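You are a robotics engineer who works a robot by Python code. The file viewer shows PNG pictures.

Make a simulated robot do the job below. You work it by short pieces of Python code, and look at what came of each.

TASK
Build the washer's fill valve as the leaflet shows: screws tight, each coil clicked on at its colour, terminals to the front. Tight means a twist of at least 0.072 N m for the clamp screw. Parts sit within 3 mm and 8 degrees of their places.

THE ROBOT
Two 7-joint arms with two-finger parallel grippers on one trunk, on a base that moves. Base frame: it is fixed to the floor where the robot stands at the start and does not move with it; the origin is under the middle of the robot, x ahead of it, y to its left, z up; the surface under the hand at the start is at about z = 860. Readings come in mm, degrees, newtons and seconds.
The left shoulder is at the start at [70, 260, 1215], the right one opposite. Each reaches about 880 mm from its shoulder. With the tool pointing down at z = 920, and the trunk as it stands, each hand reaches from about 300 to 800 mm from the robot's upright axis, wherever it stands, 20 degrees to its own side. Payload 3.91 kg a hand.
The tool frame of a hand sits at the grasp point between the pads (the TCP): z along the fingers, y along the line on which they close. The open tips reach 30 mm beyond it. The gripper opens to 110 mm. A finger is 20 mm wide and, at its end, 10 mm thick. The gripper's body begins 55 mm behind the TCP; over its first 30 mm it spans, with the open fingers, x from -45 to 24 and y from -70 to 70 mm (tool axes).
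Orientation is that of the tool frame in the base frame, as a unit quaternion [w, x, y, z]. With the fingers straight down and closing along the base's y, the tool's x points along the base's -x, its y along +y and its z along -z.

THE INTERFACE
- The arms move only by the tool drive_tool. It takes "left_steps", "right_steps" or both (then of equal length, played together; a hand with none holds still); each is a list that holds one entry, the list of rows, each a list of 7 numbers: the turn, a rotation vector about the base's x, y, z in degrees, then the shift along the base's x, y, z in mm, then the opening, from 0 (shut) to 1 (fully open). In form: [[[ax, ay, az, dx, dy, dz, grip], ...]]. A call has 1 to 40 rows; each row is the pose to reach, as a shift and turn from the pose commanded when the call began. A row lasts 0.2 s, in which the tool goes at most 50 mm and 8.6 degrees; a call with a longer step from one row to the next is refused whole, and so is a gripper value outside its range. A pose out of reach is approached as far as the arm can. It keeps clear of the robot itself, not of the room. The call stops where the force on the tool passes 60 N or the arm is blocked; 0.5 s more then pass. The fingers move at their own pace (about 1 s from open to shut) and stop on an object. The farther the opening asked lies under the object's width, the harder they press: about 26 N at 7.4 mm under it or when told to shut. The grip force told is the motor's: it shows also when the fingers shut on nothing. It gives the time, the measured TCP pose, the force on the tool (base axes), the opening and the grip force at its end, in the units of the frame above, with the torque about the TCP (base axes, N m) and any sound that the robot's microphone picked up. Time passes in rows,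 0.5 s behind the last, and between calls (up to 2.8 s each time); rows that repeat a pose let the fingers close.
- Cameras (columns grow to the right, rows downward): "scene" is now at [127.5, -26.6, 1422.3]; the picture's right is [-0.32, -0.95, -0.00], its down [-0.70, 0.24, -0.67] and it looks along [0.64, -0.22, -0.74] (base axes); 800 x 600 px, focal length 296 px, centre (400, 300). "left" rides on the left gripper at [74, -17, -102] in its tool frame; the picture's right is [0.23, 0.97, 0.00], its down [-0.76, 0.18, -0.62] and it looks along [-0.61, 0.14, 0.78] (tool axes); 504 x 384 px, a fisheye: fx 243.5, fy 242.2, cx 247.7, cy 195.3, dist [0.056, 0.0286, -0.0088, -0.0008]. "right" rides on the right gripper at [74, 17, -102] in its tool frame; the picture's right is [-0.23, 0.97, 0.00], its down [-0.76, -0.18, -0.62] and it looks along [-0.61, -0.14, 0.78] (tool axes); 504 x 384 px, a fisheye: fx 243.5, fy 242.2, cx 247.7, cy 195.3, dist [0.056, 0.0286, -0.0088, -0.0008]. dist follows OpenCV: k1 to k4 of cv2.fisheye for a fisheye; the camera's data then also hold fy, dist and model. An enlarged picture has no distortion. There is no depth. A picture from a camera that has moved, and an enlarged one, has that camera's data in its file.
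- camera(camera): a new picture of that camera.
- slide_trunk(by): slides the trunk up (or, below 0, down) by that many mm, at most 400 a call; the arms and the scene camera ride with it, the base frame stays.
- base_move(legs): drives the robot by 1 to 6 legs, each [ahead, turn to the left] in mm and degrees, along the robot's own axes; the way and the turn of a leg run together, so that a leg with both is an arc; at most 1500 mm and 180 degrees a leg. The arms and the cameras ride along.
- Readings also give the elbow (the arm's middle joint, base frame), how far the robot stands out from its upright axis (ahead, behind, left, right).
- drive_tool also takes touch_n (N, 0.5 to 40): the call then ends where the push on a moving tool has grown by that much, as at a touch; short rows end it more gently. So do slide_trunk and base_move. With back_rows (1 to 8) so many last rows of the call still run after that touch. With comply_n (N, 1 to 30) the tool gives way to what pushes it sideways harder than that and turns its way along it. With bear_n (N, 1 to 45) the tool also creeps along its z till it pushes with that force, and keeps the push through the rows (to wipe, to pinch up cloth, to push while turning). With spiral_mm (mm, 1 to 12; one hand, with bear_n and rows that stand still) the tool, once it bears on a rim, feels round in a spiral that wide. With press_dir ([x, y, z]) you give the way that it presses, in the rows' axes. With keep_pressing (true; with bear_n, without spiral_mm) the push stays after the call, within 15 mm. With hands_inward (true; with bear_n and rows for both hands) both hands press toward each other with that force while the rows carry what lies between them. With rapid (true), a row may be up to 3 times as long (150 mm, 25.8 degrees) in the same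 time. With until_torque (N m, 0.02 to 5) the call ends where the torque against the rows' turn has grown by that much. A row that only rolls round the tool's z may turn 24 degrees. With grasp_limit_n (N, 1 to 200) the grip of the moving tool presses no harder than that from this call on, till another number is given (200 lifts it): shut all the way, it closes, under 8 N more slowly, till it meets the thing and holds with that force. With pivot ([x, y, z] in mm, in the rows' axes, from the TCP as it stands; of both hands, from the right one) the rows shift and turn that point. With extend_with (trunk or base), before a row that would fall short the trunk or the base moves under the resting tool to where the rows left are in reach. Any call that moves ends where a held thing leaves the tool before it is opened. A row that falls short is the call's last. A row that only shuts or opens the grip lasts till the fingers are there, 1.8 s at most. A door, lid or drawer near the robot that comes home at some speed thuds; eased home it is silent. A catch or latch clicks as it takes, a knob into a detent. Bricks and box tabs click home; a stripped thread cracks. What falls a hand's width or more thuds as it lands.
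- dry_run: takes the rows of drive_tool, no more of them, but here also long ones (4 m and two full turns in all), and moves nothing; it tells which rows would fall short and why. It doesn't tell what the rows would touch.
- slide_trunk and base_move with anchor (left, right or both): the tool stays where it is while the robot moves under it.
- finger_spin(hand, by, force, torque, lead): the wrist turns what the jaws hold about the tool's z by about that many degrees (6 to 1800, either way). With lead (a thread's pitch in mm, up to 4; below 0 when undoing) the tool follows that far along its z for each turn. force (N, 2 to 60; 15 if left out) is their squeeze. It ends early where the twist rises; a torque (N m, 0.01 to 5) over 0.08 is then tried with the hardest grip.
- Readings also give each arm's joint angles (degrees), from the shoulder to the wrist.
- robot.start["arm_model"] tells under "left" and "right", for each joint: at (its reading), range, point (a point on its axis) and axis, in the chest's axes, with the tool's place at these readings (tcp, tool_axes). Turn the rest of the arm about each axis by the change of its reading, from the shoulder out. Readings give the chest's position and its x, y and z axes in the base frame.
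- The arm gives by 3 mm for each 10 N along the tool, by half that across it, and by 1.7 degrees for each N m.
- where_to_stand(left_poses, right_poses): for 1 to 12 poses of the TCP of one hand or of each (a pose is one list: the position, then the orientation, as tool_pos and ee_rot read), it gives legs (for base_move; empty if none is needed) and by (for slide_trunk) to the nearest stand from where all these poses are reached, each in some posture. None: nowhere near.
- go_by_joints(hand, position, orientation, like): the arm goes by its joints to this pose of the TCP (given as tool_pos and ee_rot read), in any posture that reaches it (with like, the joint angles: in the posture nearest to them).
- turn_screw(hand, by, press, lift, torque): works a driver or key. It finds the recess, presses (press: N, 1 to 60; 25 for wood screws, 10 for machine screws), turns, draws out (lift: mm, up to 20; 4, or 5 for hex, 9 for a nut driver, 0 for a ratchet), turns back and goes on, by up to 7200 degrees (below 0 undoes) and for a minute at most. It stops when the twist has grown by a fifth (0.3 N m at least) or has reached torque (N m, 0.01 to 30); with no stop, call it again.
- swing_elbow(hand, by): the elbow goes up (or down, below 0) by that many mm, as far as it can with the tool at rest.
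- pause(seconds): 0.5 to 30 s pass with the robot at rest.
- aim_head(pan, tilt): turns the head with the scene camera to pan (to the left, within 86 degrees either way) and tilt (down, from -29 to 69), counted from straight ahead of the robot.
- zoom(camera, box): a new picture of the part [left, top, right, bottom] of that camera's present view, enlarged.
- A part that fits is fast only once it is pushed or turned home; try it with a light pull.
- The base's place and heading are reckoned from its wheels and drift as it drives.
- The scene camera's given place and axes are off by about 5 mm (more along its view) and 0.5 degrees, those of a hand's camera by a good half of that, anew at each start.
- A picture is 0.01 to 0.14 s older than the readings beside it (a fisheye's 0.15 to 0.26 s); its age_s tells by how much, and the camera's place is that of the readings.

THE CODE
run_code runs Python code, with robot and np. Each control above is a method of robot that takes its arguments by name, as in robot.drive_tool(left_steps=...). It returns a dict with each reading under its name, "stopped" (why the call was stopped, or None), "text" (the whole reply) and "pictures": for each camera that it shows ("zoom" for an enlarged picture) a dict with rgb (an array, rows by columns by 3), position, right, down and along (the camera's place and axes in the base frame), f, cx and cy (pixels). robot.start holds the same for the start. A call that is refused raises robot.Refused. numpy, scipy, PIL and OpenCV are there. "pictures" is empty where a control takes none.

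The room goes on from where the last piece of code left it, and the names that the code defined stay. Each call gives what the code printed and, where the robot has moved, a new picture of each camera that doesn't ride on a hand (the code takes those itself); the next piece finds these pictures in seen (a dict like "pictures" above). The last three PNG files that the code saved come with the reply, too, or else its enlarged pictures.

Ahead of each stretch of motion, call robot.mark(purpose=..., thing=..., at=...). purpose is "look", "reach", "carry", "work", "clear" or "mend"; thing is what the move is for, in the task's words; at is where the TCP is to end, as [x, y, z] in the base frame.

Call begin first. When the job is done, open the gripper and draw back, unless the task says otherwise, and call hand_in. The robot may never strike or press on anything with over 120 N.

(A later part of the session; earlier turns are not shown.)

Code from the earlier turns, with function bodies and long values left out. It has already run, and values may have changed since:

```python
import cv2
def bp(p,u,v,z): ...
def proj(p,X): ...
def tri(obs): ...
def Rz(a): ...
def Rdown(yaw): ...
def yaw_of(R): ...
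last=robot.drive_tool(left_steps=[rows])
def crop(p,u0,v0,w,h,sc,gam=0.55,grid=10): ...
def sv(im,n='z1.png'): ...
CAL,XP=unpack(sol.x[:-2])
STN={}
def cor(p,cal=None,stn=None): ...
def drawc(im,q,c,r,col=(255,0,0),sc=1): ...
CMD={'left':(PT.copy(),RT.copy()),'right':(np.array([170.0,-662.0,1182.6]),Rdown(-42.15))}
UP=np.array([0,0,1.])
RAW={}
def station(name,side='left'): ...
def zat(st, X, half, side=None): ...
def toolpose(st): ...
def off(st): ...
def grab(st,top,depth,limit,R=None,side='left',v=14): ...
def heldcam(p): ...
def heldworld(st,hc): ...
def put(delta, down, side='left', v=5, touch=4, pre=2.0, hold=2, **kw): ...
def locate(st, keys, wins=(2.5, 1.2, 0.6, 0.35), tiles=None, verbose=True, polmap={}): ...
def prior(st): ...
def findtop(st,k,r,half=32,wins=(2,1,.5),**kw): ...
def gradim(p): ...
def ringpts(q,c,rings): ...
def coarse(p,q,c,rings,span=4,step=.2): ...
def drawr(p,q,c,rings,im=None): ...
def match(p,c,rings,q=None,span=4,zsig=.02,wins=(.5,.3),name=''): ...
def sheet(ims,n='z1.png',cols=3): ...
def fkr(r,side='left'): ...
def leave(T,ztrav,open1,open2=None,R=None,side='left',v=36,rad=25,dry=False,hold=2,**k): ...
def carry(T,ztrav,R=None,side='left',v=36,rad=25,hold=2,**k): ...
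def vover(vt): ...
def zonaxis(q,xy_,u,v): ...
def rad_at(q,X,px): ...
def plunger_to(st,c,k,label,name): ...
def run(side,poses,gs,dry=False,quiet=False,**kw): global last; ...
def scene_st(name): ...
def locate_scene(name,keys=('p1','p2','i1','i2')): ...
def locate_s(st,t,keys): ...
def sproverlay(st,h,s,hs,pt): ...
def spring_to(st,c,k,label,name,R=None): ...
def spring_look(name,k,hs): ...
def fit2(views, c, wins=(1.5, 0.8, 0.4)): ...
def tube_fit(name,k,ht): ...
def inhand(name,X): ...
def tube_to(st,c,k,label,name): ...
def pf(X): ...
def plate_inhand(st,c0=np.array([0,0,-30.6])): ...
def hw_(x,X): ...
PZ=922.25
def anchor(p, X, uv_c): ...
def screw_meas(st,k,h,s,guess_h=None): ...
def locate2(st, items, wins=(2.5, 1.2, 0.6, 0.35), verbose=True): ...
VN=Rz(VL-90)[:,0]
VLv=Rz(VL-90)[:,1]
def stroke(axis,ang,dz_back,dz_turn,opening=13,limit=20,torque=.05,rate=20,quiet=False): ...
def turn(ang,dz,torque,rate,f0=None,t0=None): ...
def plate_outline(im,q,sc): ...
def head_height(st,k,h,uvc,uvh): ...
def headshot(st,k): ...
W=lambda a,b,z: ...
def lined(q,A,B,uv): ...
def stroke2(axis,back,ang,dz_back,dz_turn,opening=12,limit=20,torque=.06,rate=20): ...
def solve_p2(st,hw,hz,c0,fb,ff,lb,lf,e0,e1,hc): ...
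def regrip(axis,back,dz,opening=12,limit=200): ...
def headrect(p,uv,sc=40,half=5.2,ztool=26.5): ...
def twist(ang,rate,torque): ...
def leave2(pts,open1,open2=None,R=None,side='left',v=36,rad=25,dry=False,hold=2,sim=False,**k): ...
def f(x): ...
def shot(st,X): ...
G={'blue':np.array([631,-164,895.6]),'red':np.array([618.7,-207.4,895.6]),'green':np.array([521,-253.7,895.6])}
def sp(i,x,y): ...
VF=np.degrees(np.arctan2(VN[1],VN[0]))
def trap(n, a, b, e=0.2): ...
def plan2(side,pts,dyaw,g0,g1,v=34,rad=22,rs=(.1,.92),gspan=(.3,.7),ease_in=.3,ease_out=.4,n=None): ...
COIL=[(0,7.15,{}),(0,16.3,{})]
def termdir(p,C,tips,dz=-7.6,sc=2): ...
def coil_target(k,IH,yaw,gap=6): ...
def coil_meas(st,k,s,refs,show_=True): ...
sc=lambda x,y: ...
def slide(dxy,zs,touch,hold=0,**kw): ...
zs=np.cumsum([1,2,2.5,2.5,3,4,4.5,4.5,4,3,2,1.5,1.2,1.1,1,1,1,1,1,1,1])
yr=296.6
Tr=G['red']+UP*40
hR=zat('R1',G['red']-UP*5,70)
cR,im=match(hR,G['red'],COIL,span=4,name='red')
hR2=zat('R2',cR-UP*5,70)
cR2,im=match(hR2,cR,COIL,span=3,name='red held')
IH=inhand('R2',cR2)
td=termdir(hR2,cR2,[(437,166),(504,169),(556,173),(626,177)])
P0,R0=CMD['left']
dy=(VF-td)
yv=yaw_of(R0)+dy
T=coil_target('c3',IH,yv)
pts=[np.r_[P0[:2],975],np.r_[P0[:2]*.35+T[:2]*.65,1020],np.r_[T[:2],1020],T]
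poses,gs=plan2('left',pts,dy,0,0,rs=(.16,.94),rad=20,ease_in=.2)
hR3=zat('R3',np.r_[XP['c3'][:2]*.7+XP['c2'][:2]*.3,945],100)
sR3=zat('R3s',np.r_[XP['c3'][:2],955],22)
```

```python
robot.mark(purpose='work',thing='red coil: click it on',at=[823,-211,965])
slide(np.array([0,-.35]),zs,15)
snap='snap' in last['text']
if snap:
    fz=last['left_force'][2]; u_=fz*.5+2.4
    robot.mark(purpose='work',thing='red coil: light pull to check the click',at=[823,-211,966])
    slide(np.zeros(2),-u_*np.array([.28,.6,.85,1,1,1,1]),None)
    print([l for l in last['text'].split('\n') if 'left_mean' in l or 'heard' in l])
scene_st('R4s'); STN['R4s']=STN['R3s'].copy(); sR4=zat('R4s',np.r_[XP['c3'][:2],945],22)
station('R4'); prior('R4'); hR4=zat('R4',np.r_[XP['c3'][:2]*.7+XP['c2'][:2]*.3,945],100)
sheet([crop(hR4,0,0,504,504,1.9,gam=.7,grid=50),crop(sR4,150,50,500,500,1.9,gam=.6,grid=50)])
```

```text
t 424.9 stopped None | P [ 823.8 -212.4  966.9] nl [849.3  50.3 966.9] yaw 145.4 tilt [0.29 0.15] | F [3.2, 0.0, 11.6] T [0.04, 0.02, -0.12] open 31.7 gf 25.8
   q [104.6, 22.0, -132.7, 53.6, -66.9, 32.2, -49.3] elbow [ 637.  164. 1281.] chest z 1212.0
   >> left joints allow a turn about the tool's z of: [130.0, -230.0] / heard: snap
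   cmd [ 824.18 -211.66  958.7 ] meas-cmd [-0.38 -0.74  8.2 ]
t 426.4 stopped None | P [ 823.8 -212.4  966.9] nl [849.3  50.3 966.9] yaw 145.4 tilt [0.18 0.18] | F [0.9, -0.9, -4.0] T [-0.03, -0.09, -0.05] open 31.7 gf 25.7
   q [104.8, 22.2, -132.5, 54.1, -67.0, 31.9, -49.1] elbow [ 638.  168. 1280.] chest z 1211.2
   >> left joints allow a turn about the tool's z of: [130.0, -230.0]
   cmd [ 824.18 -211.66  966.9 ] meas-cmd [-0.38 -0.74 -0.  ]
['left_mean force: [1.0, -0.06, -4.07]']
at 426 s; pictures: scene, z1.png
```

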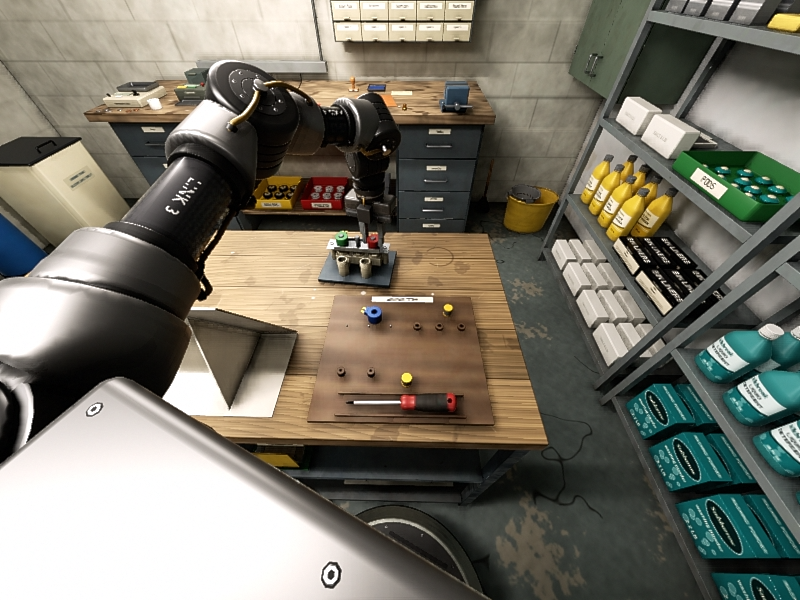

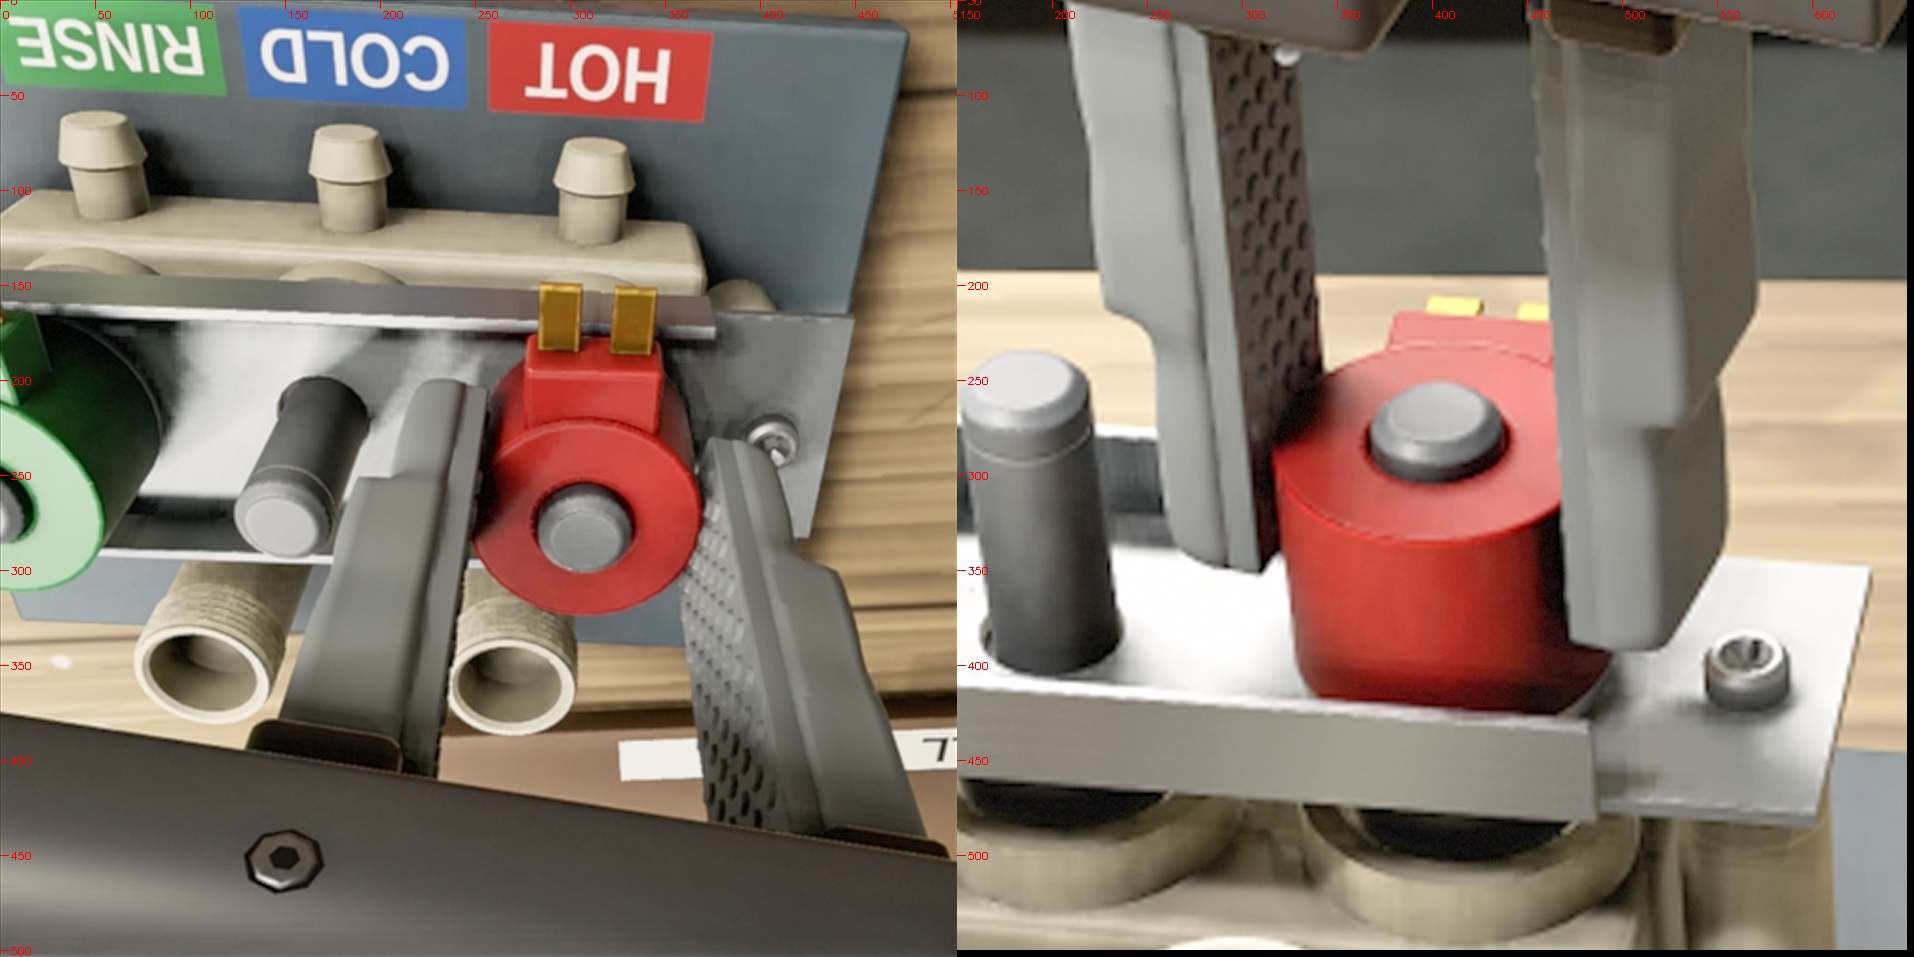

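```python
Ct=np.r_[XP['c3'][:2],PZ+27.4]
hz_=zat('R4',Ct+VN*8,75)
c_,_=match(hz_,Ct,[(0,16.3,dict(arc=(0,70))),(0,16.3,dict(arc=(180,60)))],span=3,name='hand'); anchor(hz_,Ct,c_)
c_,_=match(sR4,Ct,[(0,16.3,dict(arc=(0,50))),(0,16.3,dict(arc=(180,30)))],span=3,name='scene'); anchor(sR4,Ct,c_)
im=cv2.resize(hz_['rgb'],None,fx=1.9,fy=1.9); drawc(im,cor(hz_),Ct,16.3,(0,255,0),1.9)
im2=cv2.resize(sR4['rgb'],None,fx=4,fy=4,interpolation=cv2.INTER_CUBIC); drawc(im2,cor(sR4),Ct,16.3,(0,255,0),4)
sheet([im,im2[700:1600,1150:2100]])
```

```text
hand [ 823.39 -210.96  949.65] d [0.67 0.28 0.  ] {'n': 33, 'ok': 33, 'rms': 0.53}
scene [ 823.49 -211.15  949.65] d [0.76 0.09 0.  ] {'n': 26, 'ok': 25, 'rms': 0.42}
at 426 s; pictures: z1.png
```

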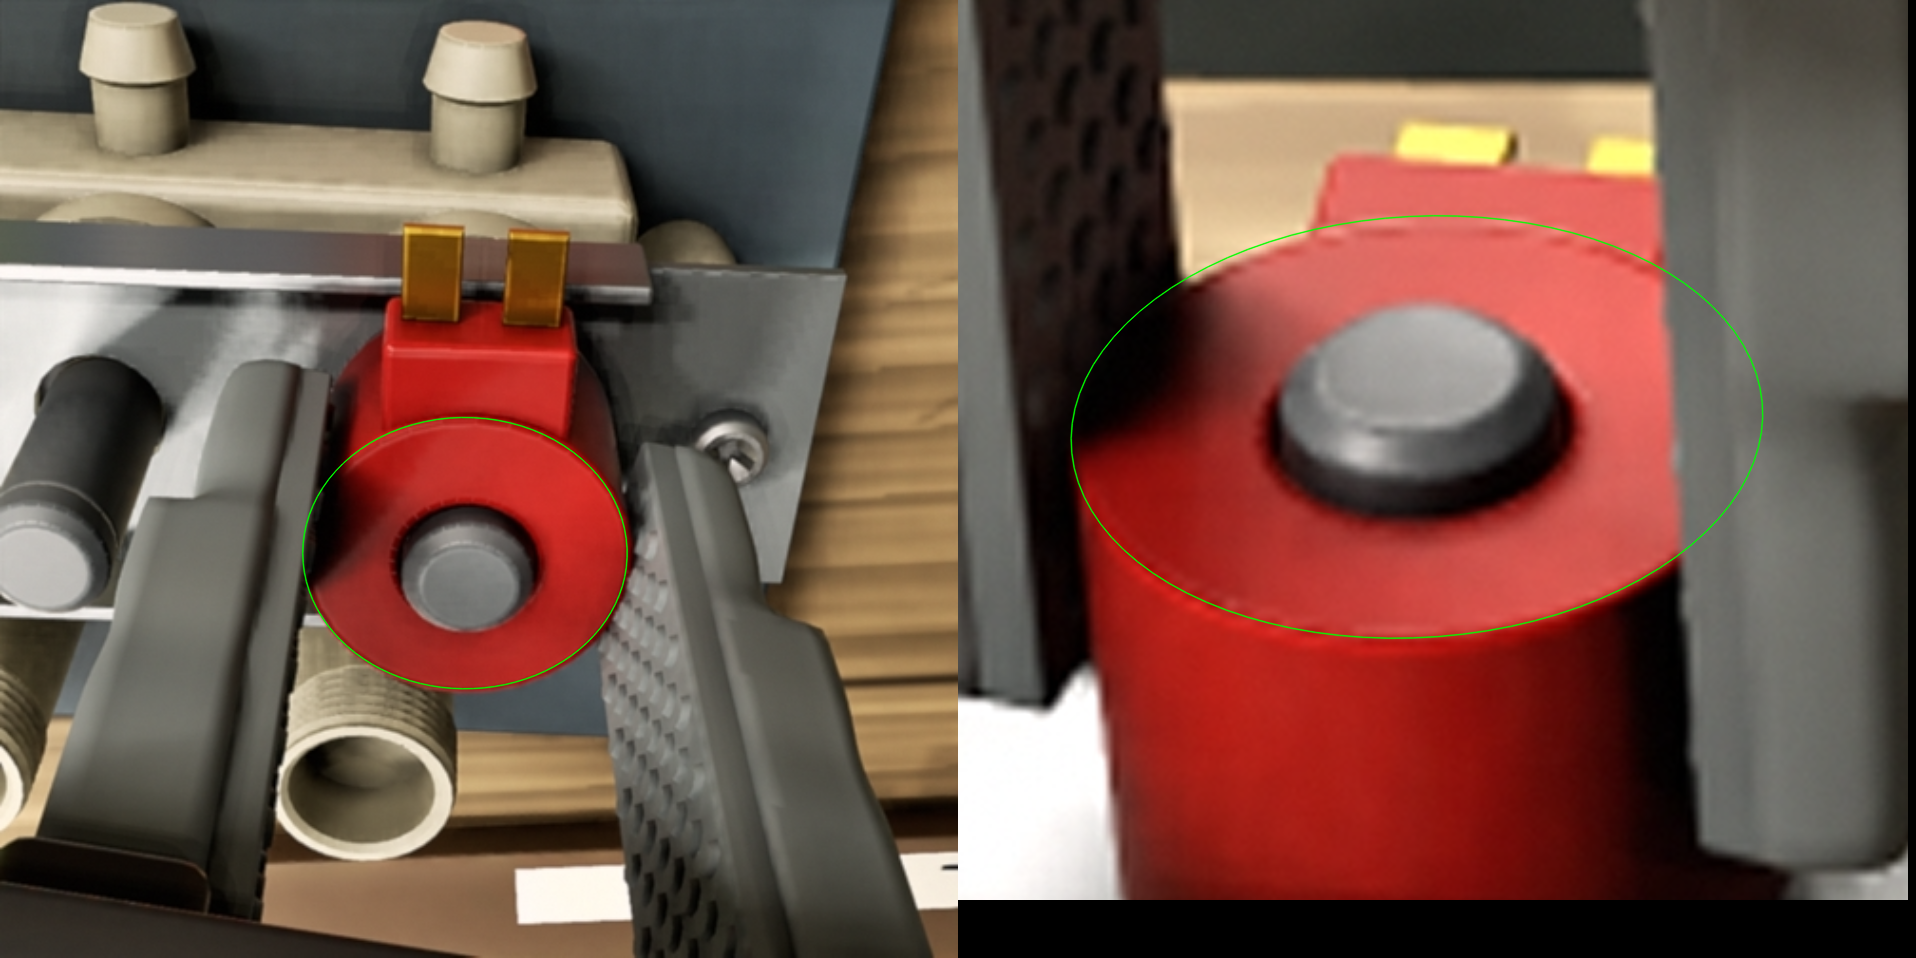

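```python
S_=lambda x,y:(cor(sR4),(x-958+1150)/4,(y-10+700)/4); H_=lambda x,y:(cor(hz_),x/1.9,(y-3)/1.9)
loc=lambda X:np.array([(X-Ct)@VN,(X-Ct)@VLv,(X-Ct)[2]]).round(2)
for nm,a,b in (('block TL',(1335,157),(388,343)),('blade tip L',(1405,124),(404,224)),('blade tip R',(1512,128),(465,226))):
    X_,e=tri([S_(*a),H_(*b)]); print(nm,loc(X_),np.round(e,2))
for z in (-5,-6,-7,-8): print(z,'root',loc(bp(*H_(430,321),Ct[2]+z)),'tip',loc(bp(*H_(434,225),Ct[2]+z)))
for z in (-1.5,-2,-2.5,-3): print(z,'top edge',loc(bp(*H_(480,347),Ct[2]+z)))
for z in (-11,-12,-13): print(z,'bottom edge',loc(bp(*H_(480,301),Ct[2]+z)))
scene_st('K1'); zb=zat('K1',G['blue']-UP*8,22); cB,im=match(zb,G['blue'],[(0,7.15,{})],span=3,name='blue'); sv(im)
```

```text
block TL [22.97  8.37 -1.5 ] [0.15 0.15]
blade tip L [32.37  7.18 -6.19] [0.04 0.04]
blade tip R [32.51  1.79 -6.03] [0.13 0.13]
-5 root [23.76  4.47 -5.  ] tip [32.88  4.44 -5.  ]
-6 root [23.31  4.48 -6.  ] tip [32.5   4.44 -6.  ]
-7 root [22.86  4.48 -7.  ] tip [32.12  4.45 -7.  ]
-8 root [22.41  4.49 -8.  ] tip [31.74  4.45 -8.  ]
-1.5 top edge [23.04 -0.21 -1.5 ]
-2 top edge [22.81 -0.23 -2.  ]
-2.5 top edge [22.57 -0.24 -2.5 ]
-3 top edge [22.34 -0.26 -3.  ]
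-11 bottom edge [ 23.35  -0.25 -11.  ]
-12 bottom edge [ 22.92  -0.28 -12.  ]
-13 bottom edge [ 22.49  -0.31 -13.  ]
blue [ 630.26 -164.    895.6 ] d [ 0.11 -0.05  0.  ] {'n': 67, 'ok': 66, 'rms': 0.3}
at 426 s; pictures: z1.png
```

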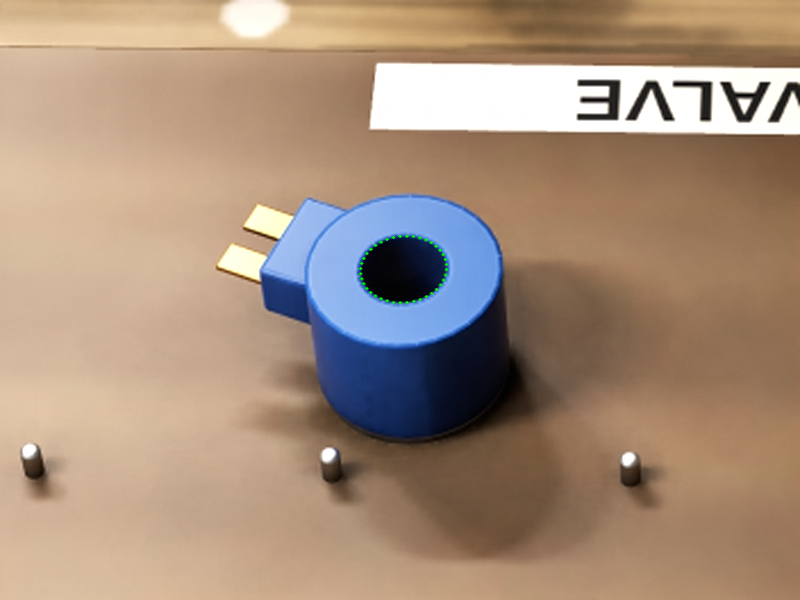

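```python
P0,R0=CMD['left']; yb=141.0; tb=np.array([np.cos(np.radians(51)),np.sin(np.radians(51)),0]); Tb=cB+tb*3.4+UP*42
poses,gs=plan2('left',[np.r_[P0[:2],1005],np.r_[Tb[:2],985],Tb],yb-yaw_of(R0),38,48,rs=(.3,.8),rad=16,ease_in=.25,v=32); print(len(poses),[round(p[0][2]) for p in poses[:8]])
robot.mark(purpose='reach',thing='blue coil',at=(Tb-UP*17).round(1).tolist())
run('left',[(P0,R0)]*2+poses+[poses[-1]]*2,[38,38]+gs+[gs[-1]]*2)
station('U1'); prior('U1'); hU=zat('U1',cB+tb*5-UP*5,66)
cU,im=match(hU,cB,COIL,span=4,name='blue'); print(off('U1'),inhand('U1',cU)); sv(cv2.resize(im,None,fx=2,fy=2))
```

```text
13 [972, 986, 1003, 1001, 998, 994, 991, 988]
t 430.3 stopped None | P [ 632.7 -161.4  938. ] nl [651.7  40.3 938. ] yaw 141.2 tilt [0.41 0.46] | F [0.0, 0.9, -0.3] T [-0.01, 0.01, 0.02] open 47.7 gf 0.1
   q [106.9, 36.0, -119.1, 111.8, -68.0, 5.7, -13.2] elbow [ 633.  255. 1291.] chest z 1212.4
   >> left joints allow a turn about the tool's z of: [160.0, -180.0] / heard: pop
   cmd [ 632.4  -161.36  937.6 ] meas-cmd [ 0.3  -0.04  0.4 ]
blue [ 630.5  -164.01  895.6 ] d [ 0.24 -0.    0.  ] {'n': 125, 'ok': 116, 'rms': 0.43}
[-0.46 -0.23  0.31] [ -0.45   3.17 -42.28]
at 430 s; pictures: scene, z1.png
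```

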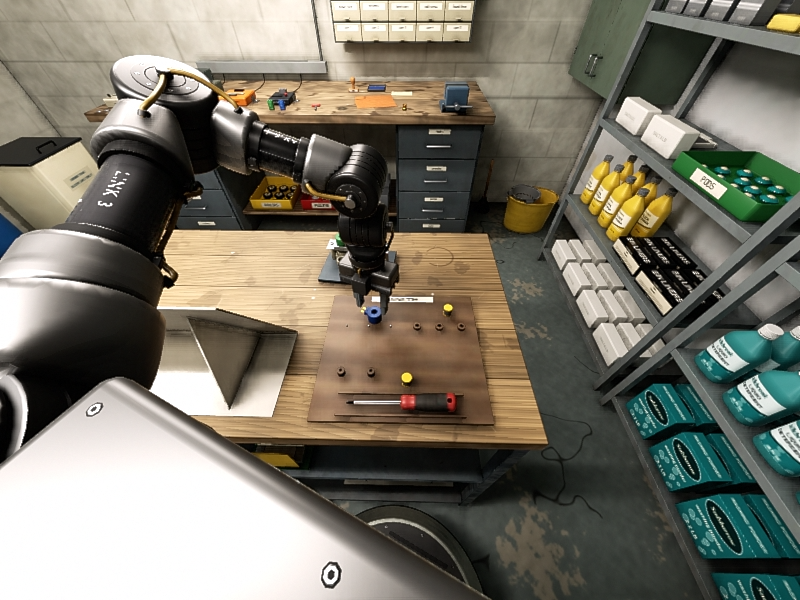

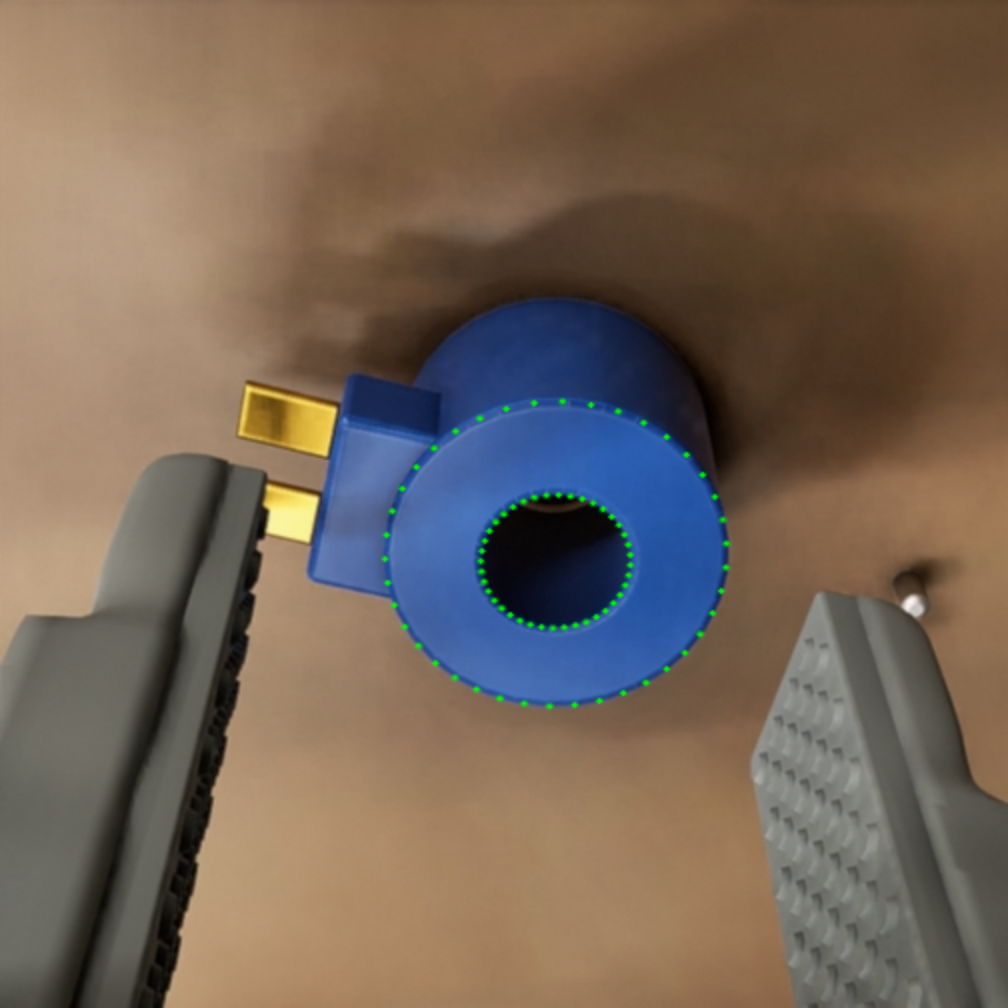

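```python
print(last['text'][-200:])
scene_st('U1s'); a=zat('U1s',np.r_[XP['c2'][:2],930],40)
rr=robot.camera(camera='right')['pictures']['right']; print(proj(rr,np.r_[XP['c3'][:2],945]))
sheet([a['rgb'],cv2.resize(rr['rgb'],None,fx=1.2,fy=1.2),cv2.resize(RAW['U1']['rgb'],None,fx=1.1,fy=1.1)],cols=2)
```

```text
s out: [589.0, 284.0, 538.0, 544.0]
chest position: [88.7, -35.4, 1212.4]
chest axes: [[0.7423, -0.67, -0.0001], [0.67, 0.7423, 0.0001], [0.0001, -0.0002, 1.0]]
head pan, tilt: [24.9, 48.0]
heard: pop
[[565.95 133.72]]
at 430 s; pictures: z1.png
```

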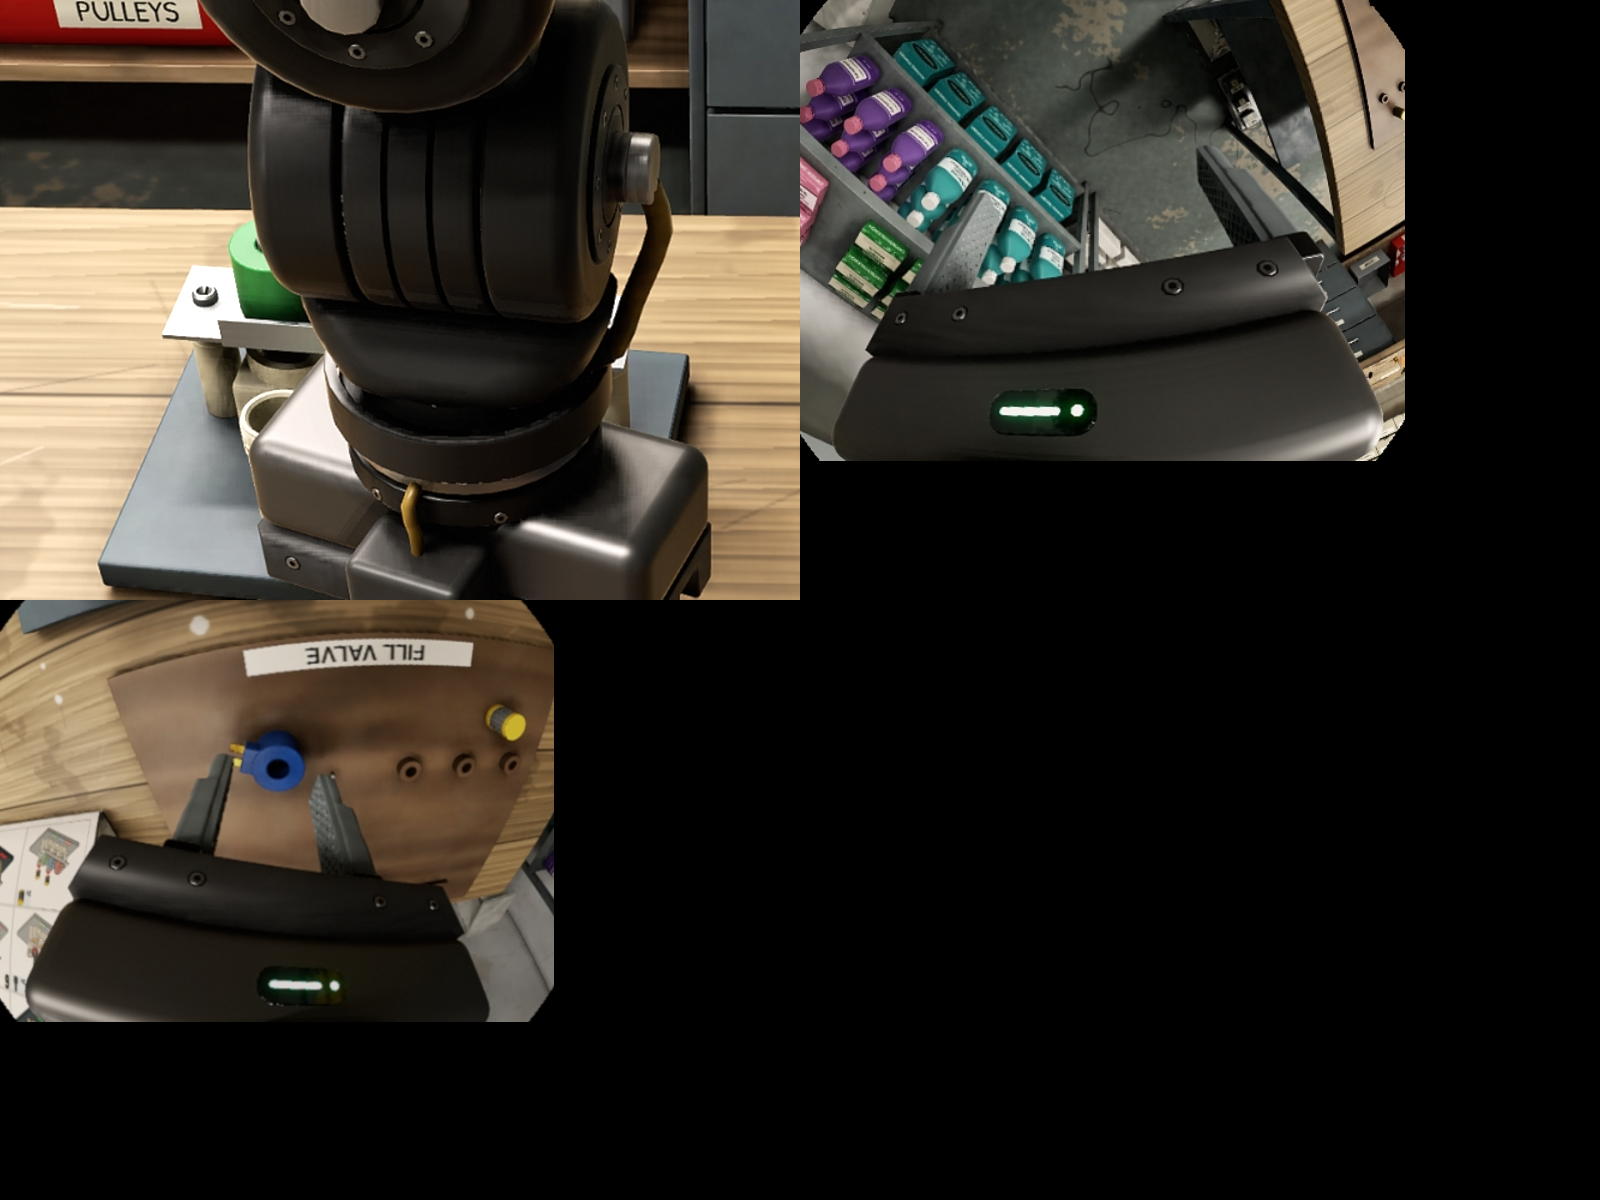

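```python
tdU=termdir(hU,cU,[(341,424),(309,581)],dz=-1.5)
tb=np.array([np.cos(np.radians(tdU)),np.sin(np.radians(tdU)),0])
robot.mark(purpose='reach',thing='blue coil',at=(cU+tb*3.4+UP*25.3).round(1).tolist())
grab('U1',cU+tb*3.4,4.7,200,R=Rdown(tdU+90),v=9)
station('U2'); prior('U2'); hU2=zat('U2',cU+tb*5-UP*5,70)
cU2,im=match(hU2,cU,COIL,span=3,name='blue held'); IH=inhand('U2',cU2); print(off('U2'),IH); sv(cv2.resize(im,None,fx=2,fy=2))
```

```text
tips line 50.1 centre 50.8 r 22.5 w 16.8
t 432.2 stopped None | P [ 632.9 -160.   923. ] nl [651.5  41.7 923. ] yaw 140.8 tilt [0.26 0.39] | F [-0.7, -0.1, 0.7] T [-0.01, 0.01, 0.04] open 38.4 gf 25.9
   q [104.8, 35.9, -119.5, 110.9, -67.0, 4.0, -14.4] elbow [ 636.  256. 1277.] chest z 1212.4
   >> left joints allow a turn about the tool's z of: [160.0, -190.0]
   cmd [ 633.13 -161.15  920.59] meas-cmd [-0.23  1.15  2.41]
blue held [ 631.53 -163.58  895.6 ] d [ 1.04  0.42 -0.  ] {'n': 129, 'ok': 127, 'rms': 0.38}
[-0.22  0.25  0.6 ] [ -0.67   3.15 -25.56]
at 432 s; pictures: scene, z1.png
```

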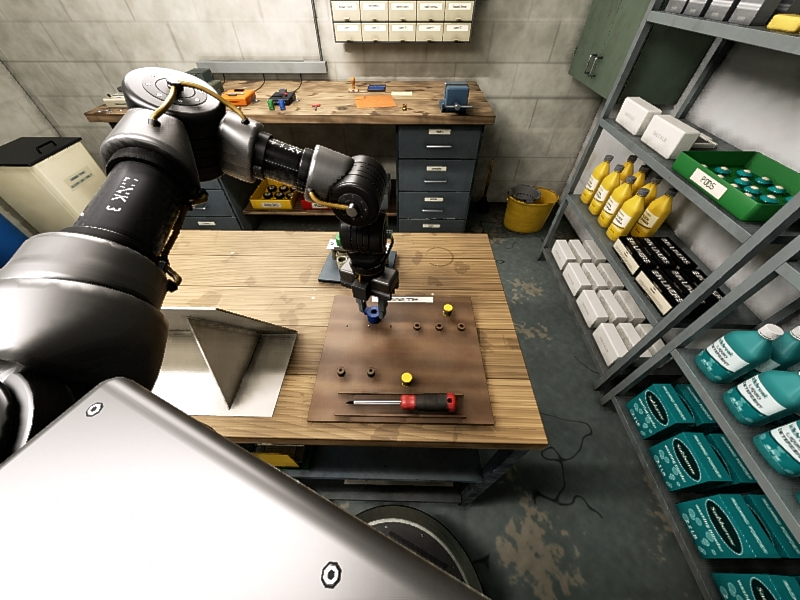

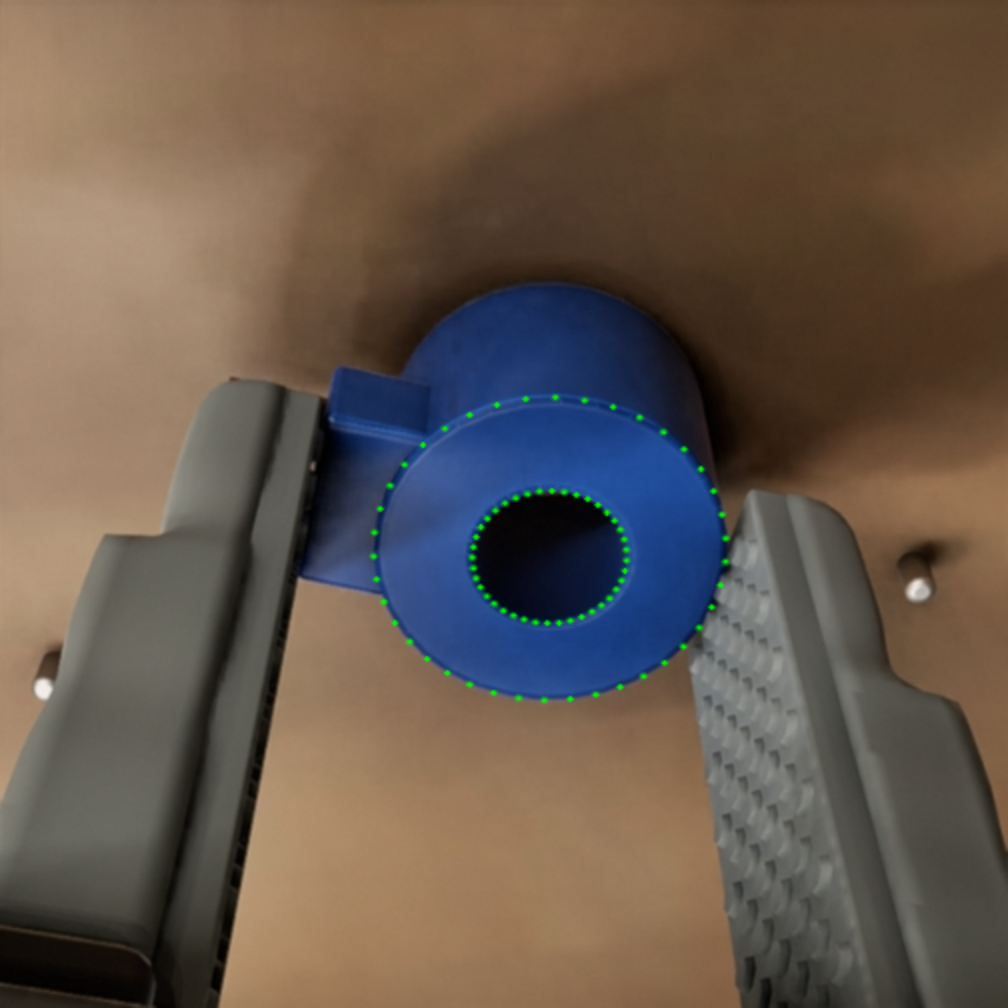

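```python
scene_st('U2s'); sU=zat('U2s',cU+UP*3,20); sv(crop(sU,150,100,500,400,2.6,gam=.6,grid=25))
P,R=toolpose('U2'); print(proj(cor(sU),[P+R@np.array(v) for v in [(-10,19.9,30),(-10,-19.9,30),(0,3.15,25.56),(0,3.15,26.56),(1,3.15,25.56)]]))
c_,_=match(sU,cU,[(0,7.15,{})],span=5); print(proj(cor(sU),c_))
```

```text
[[471.3  407.32]
 [234.12 327.7 ]
 [397.69 307.5 ]
 [398.08 311.67]
 [400.55 302.78]]
 [ 630.69 -163.56  895.6 ] d [0.19 0.44 0.  ] {'n': 55, 'ok': 55, 'rms': 0.42}
[[400.75 308.5 ]]
at 432 s; pictures: z1.png
```

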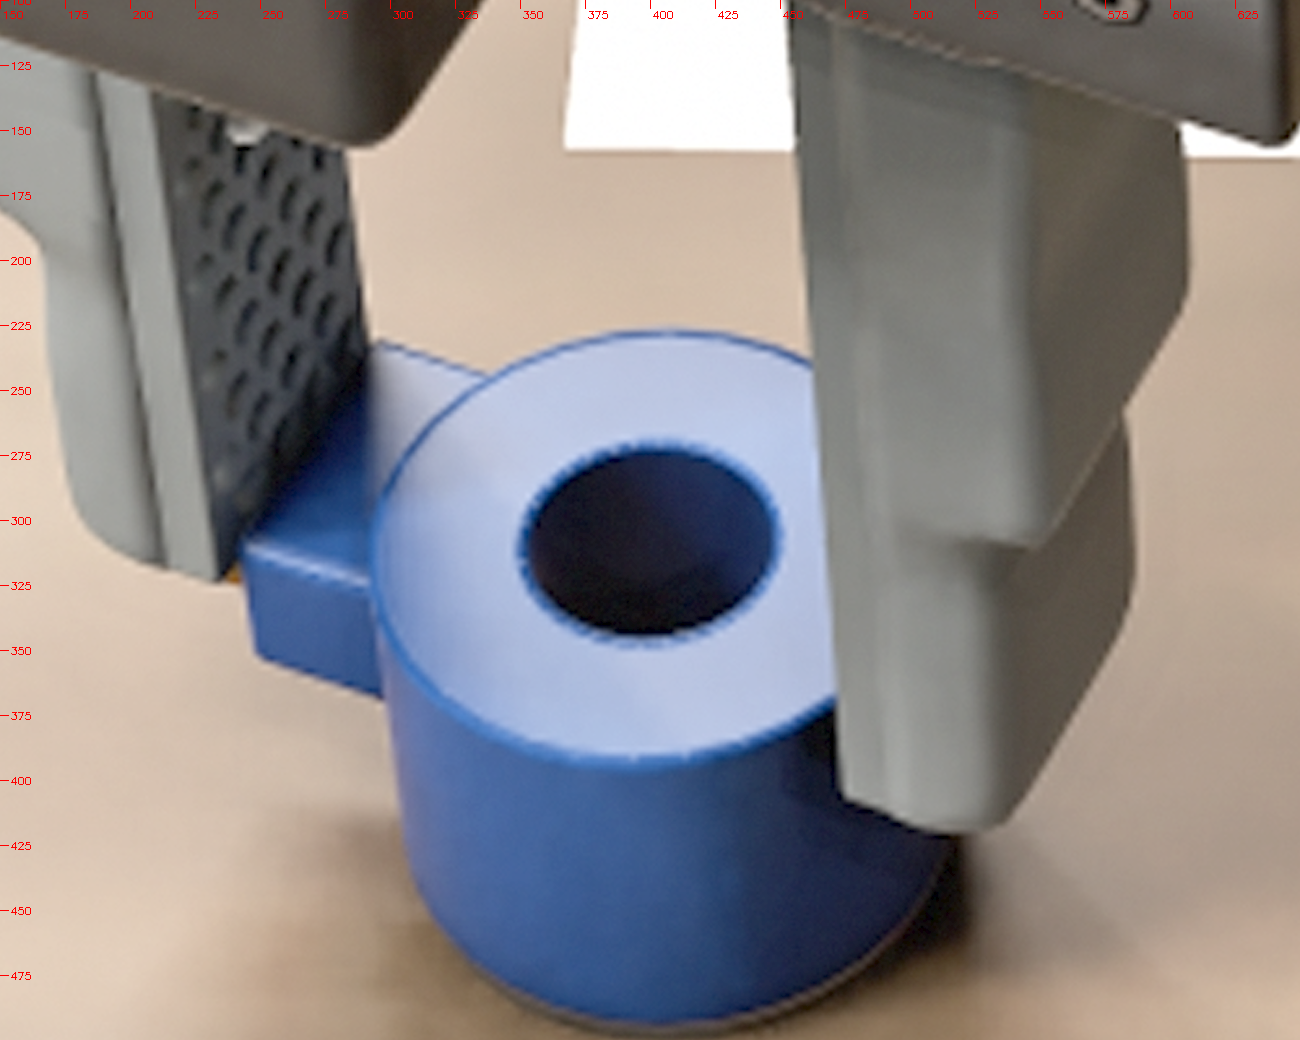

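```python
IH=np.array([-.14,3.15,-26.45])
P0,R0=CMD['left']; td=yaw_of(R0)-90+.2; dy=(VF-td); yv=yaw_of(R0)+dy; T=coil_target('c2',IH,yv); print(dy,yv,T)
pts=[np.r_[P0[:2],985],np.r_[P0[:2]*.4+T[:2]*.6,1030],np.r_[T[:2],1030],T]
poses,gs=plan2('left',pts,dy,0,0,rs=(.2,.85),rad=20,ease_in=.35,v=27); print(len(poses),[round(p[0][2]) for p in poses[:8]])
robot.mark(purpose='carry',thing='blue coil',at=[843,-174,976])
run('left',poses+[poses[-1]]*2,gs+[0,0])
station('U3'); prior('U3'); hU3=zat('U3',np.r_[XP['c2'][:2],945],110)
locate_scene('U3s',keys=('i1','i2')); sU3=zat('U3s',np.r_[XP['c2'][:2],955],27)
sheet([crop(hU3,0,0,504,504,1.9,gam=.7,grid=50),crop(sU3,100,30,600,540,1.65,gam=.6,grid=50)],n='z2.png')
```

```text
-74.92924808830176 65.521380340127 [ 843.81 -173.92 1012.75]
18 [923, 929, 939, 953, 971, 988, 998, 1007]
t 436.3 stopped None | P [ 843.2 -173.9 1012.5] nl [ 855.9   92.9 1012.5] yaw 65.9 tilt [ 0.28 -0.23] | F [0.0, -0.2, -0.2] T [0.0, 0.02, -0.01] open 38.4 gf 25.6
   q [111.1, 25.6, -136.4, 55.6, -69.0, 35.9, -132.9] elbow [ 629.  199. 1314.] chest z 1209.0
   >> left joints allow a turn about the tool's z of: [40.0, -310.0]
   cmd [ 843.81 -173.92 1012.75] meas-cmd [-0.61  0.02 -0.25]
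U3s [-0.35  0.48 -0.06  0.01 -0.01 -0.  ] {'i1': (70, 0.96), 'i2': (70, 0.97)}
at 436 s; pictures: scene, z2.png
```

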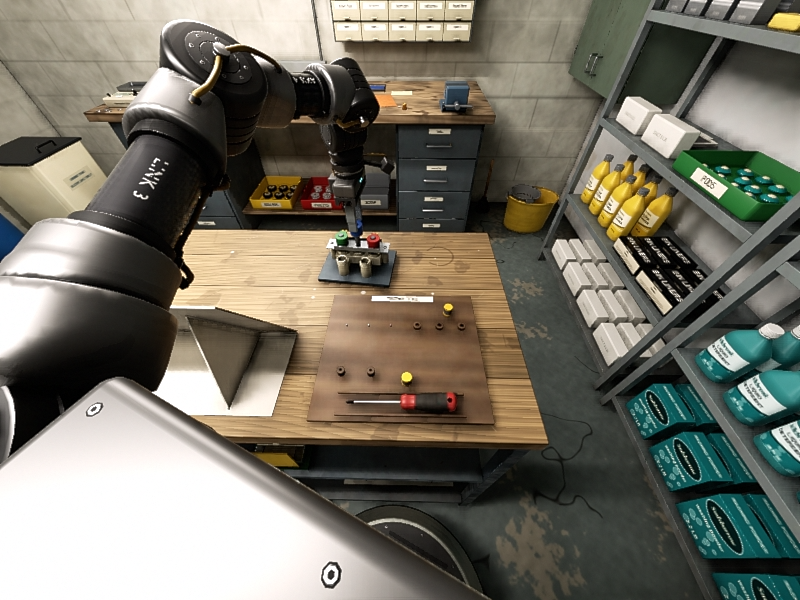

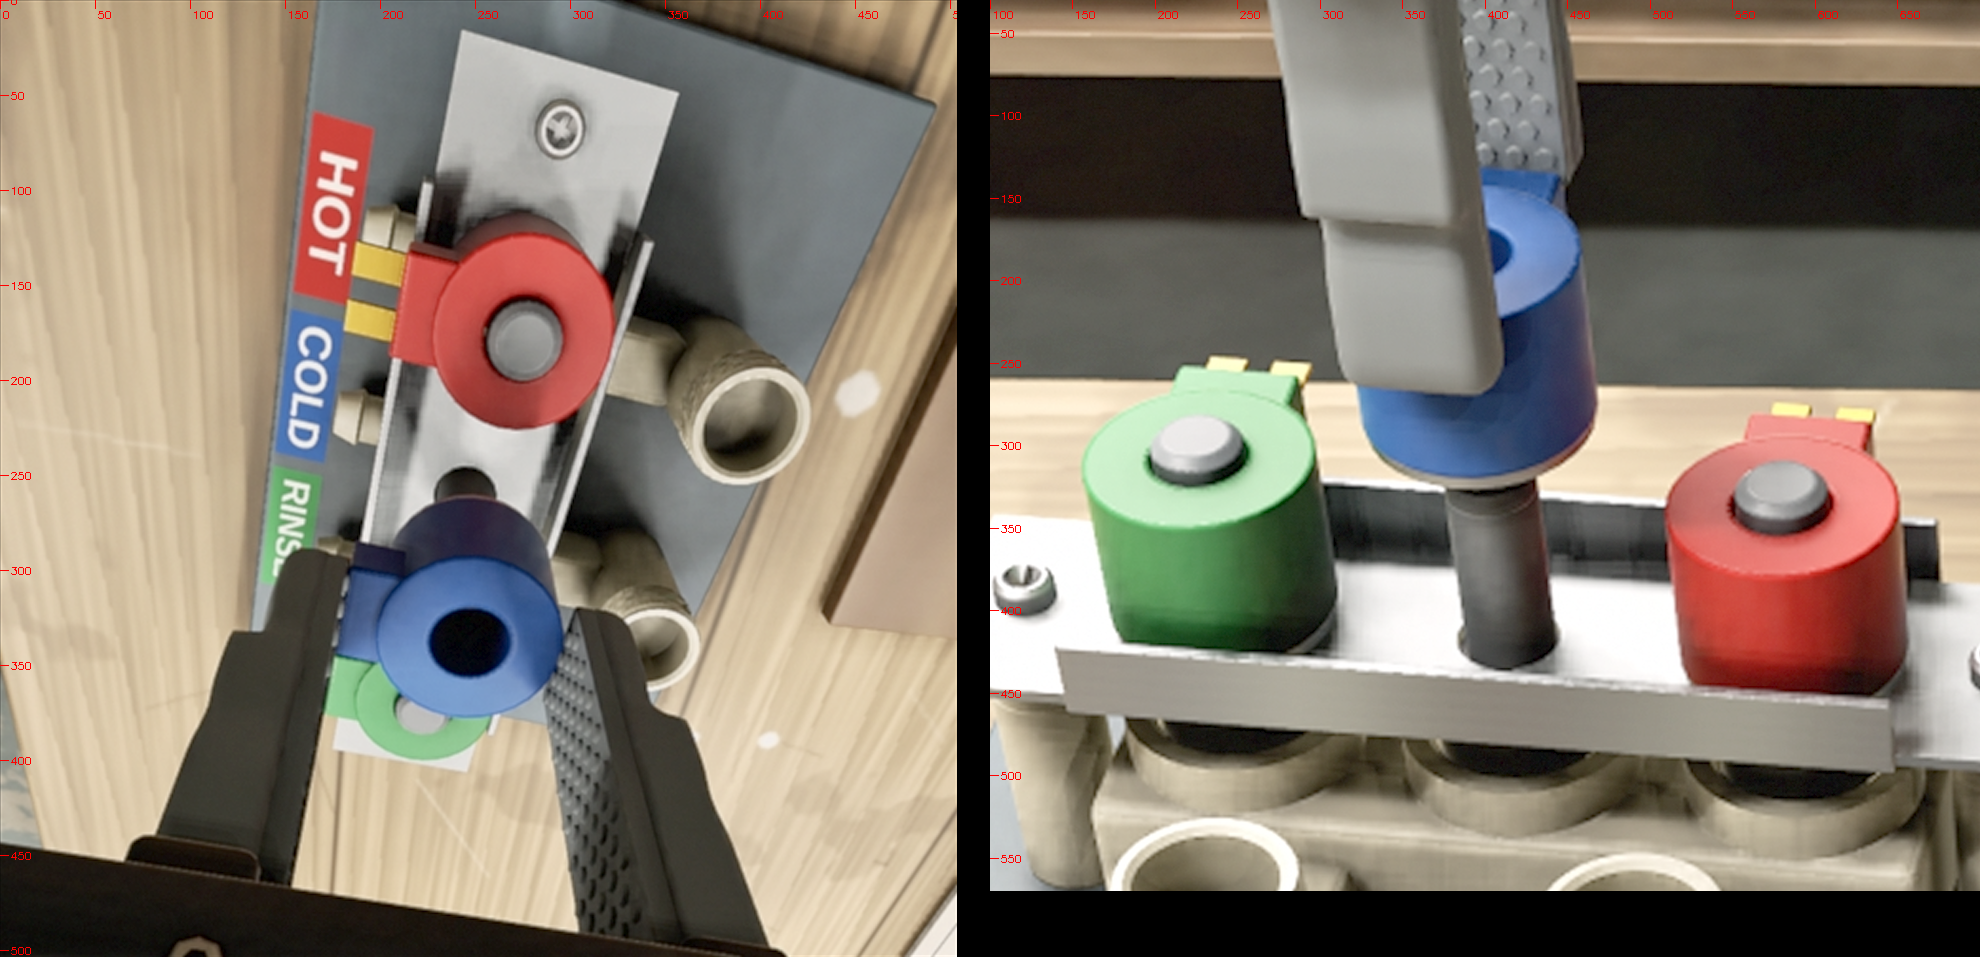

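```python
top,tU=coil_meas('U3','c2',sU3,['p2','c3'])
ds=[]
for k in ('c1','c3'):
    Ct=np.r_[XP[k][:2],PZ+27.4]; c_,_=match(sU3,Ct,[(0,16.3,dict(arc=(0,80)))],span=2.5,name=k); ds.append(c_-Ct)
anchor(sU3,np.zeros(3),np.mean(ds,0))
im=cv2.resize(sU3['rgb'],None,fx=2,fy=2,interpolation=cv2.INTER_CUBIC)
for c_,r_ in ((top,16.3),(top,7.15),(top-UP*27.4,16.3),(np.r_[XP['c2'][:2],948],6.65),(np.r_[XP['c2'][:2],PZ],6.65)): drawc(im,cor(sU3),c_,r_,(255,255,0),2)
sv(im[100:1000,300:1300],'z2.png')
```

```text
p2 [ 811.56 -238.43  926.55] d [ 1.17  0.15 -0.  ] {'n': 72, 'ok': 72, 'rms': 0.19}
c3 [ 823.61 -211.28  953.5 ] d [ 0.88 -0.05 -0.  ] {'n': 69, 'ok': 33, 'rms': 0.8}
coil [ 839.9  -172.63  986.33] d [-0.2   0.12  0.  ] {'n': 134, 'ok': 123, 'rms': 0.44}
hand: top-tube [-0.08  0.32 32.83] off [-0.91  0.07  0.05] inhand [ -0.11   3.38 -26.45]
c1 [ 853.61 -134.32  949.65] d [-3.66  0.32 -0.  ] {'n': 1, 'ok': 1, 'rms': 0.0}
c3 [ 822.69 -211.17  949.65] d [-0.04  0.07  0.  ] {'n': 29, 'ok': 28, 'rms': 0.36}
at 436 s; pictures: z1.png, z2.png
```

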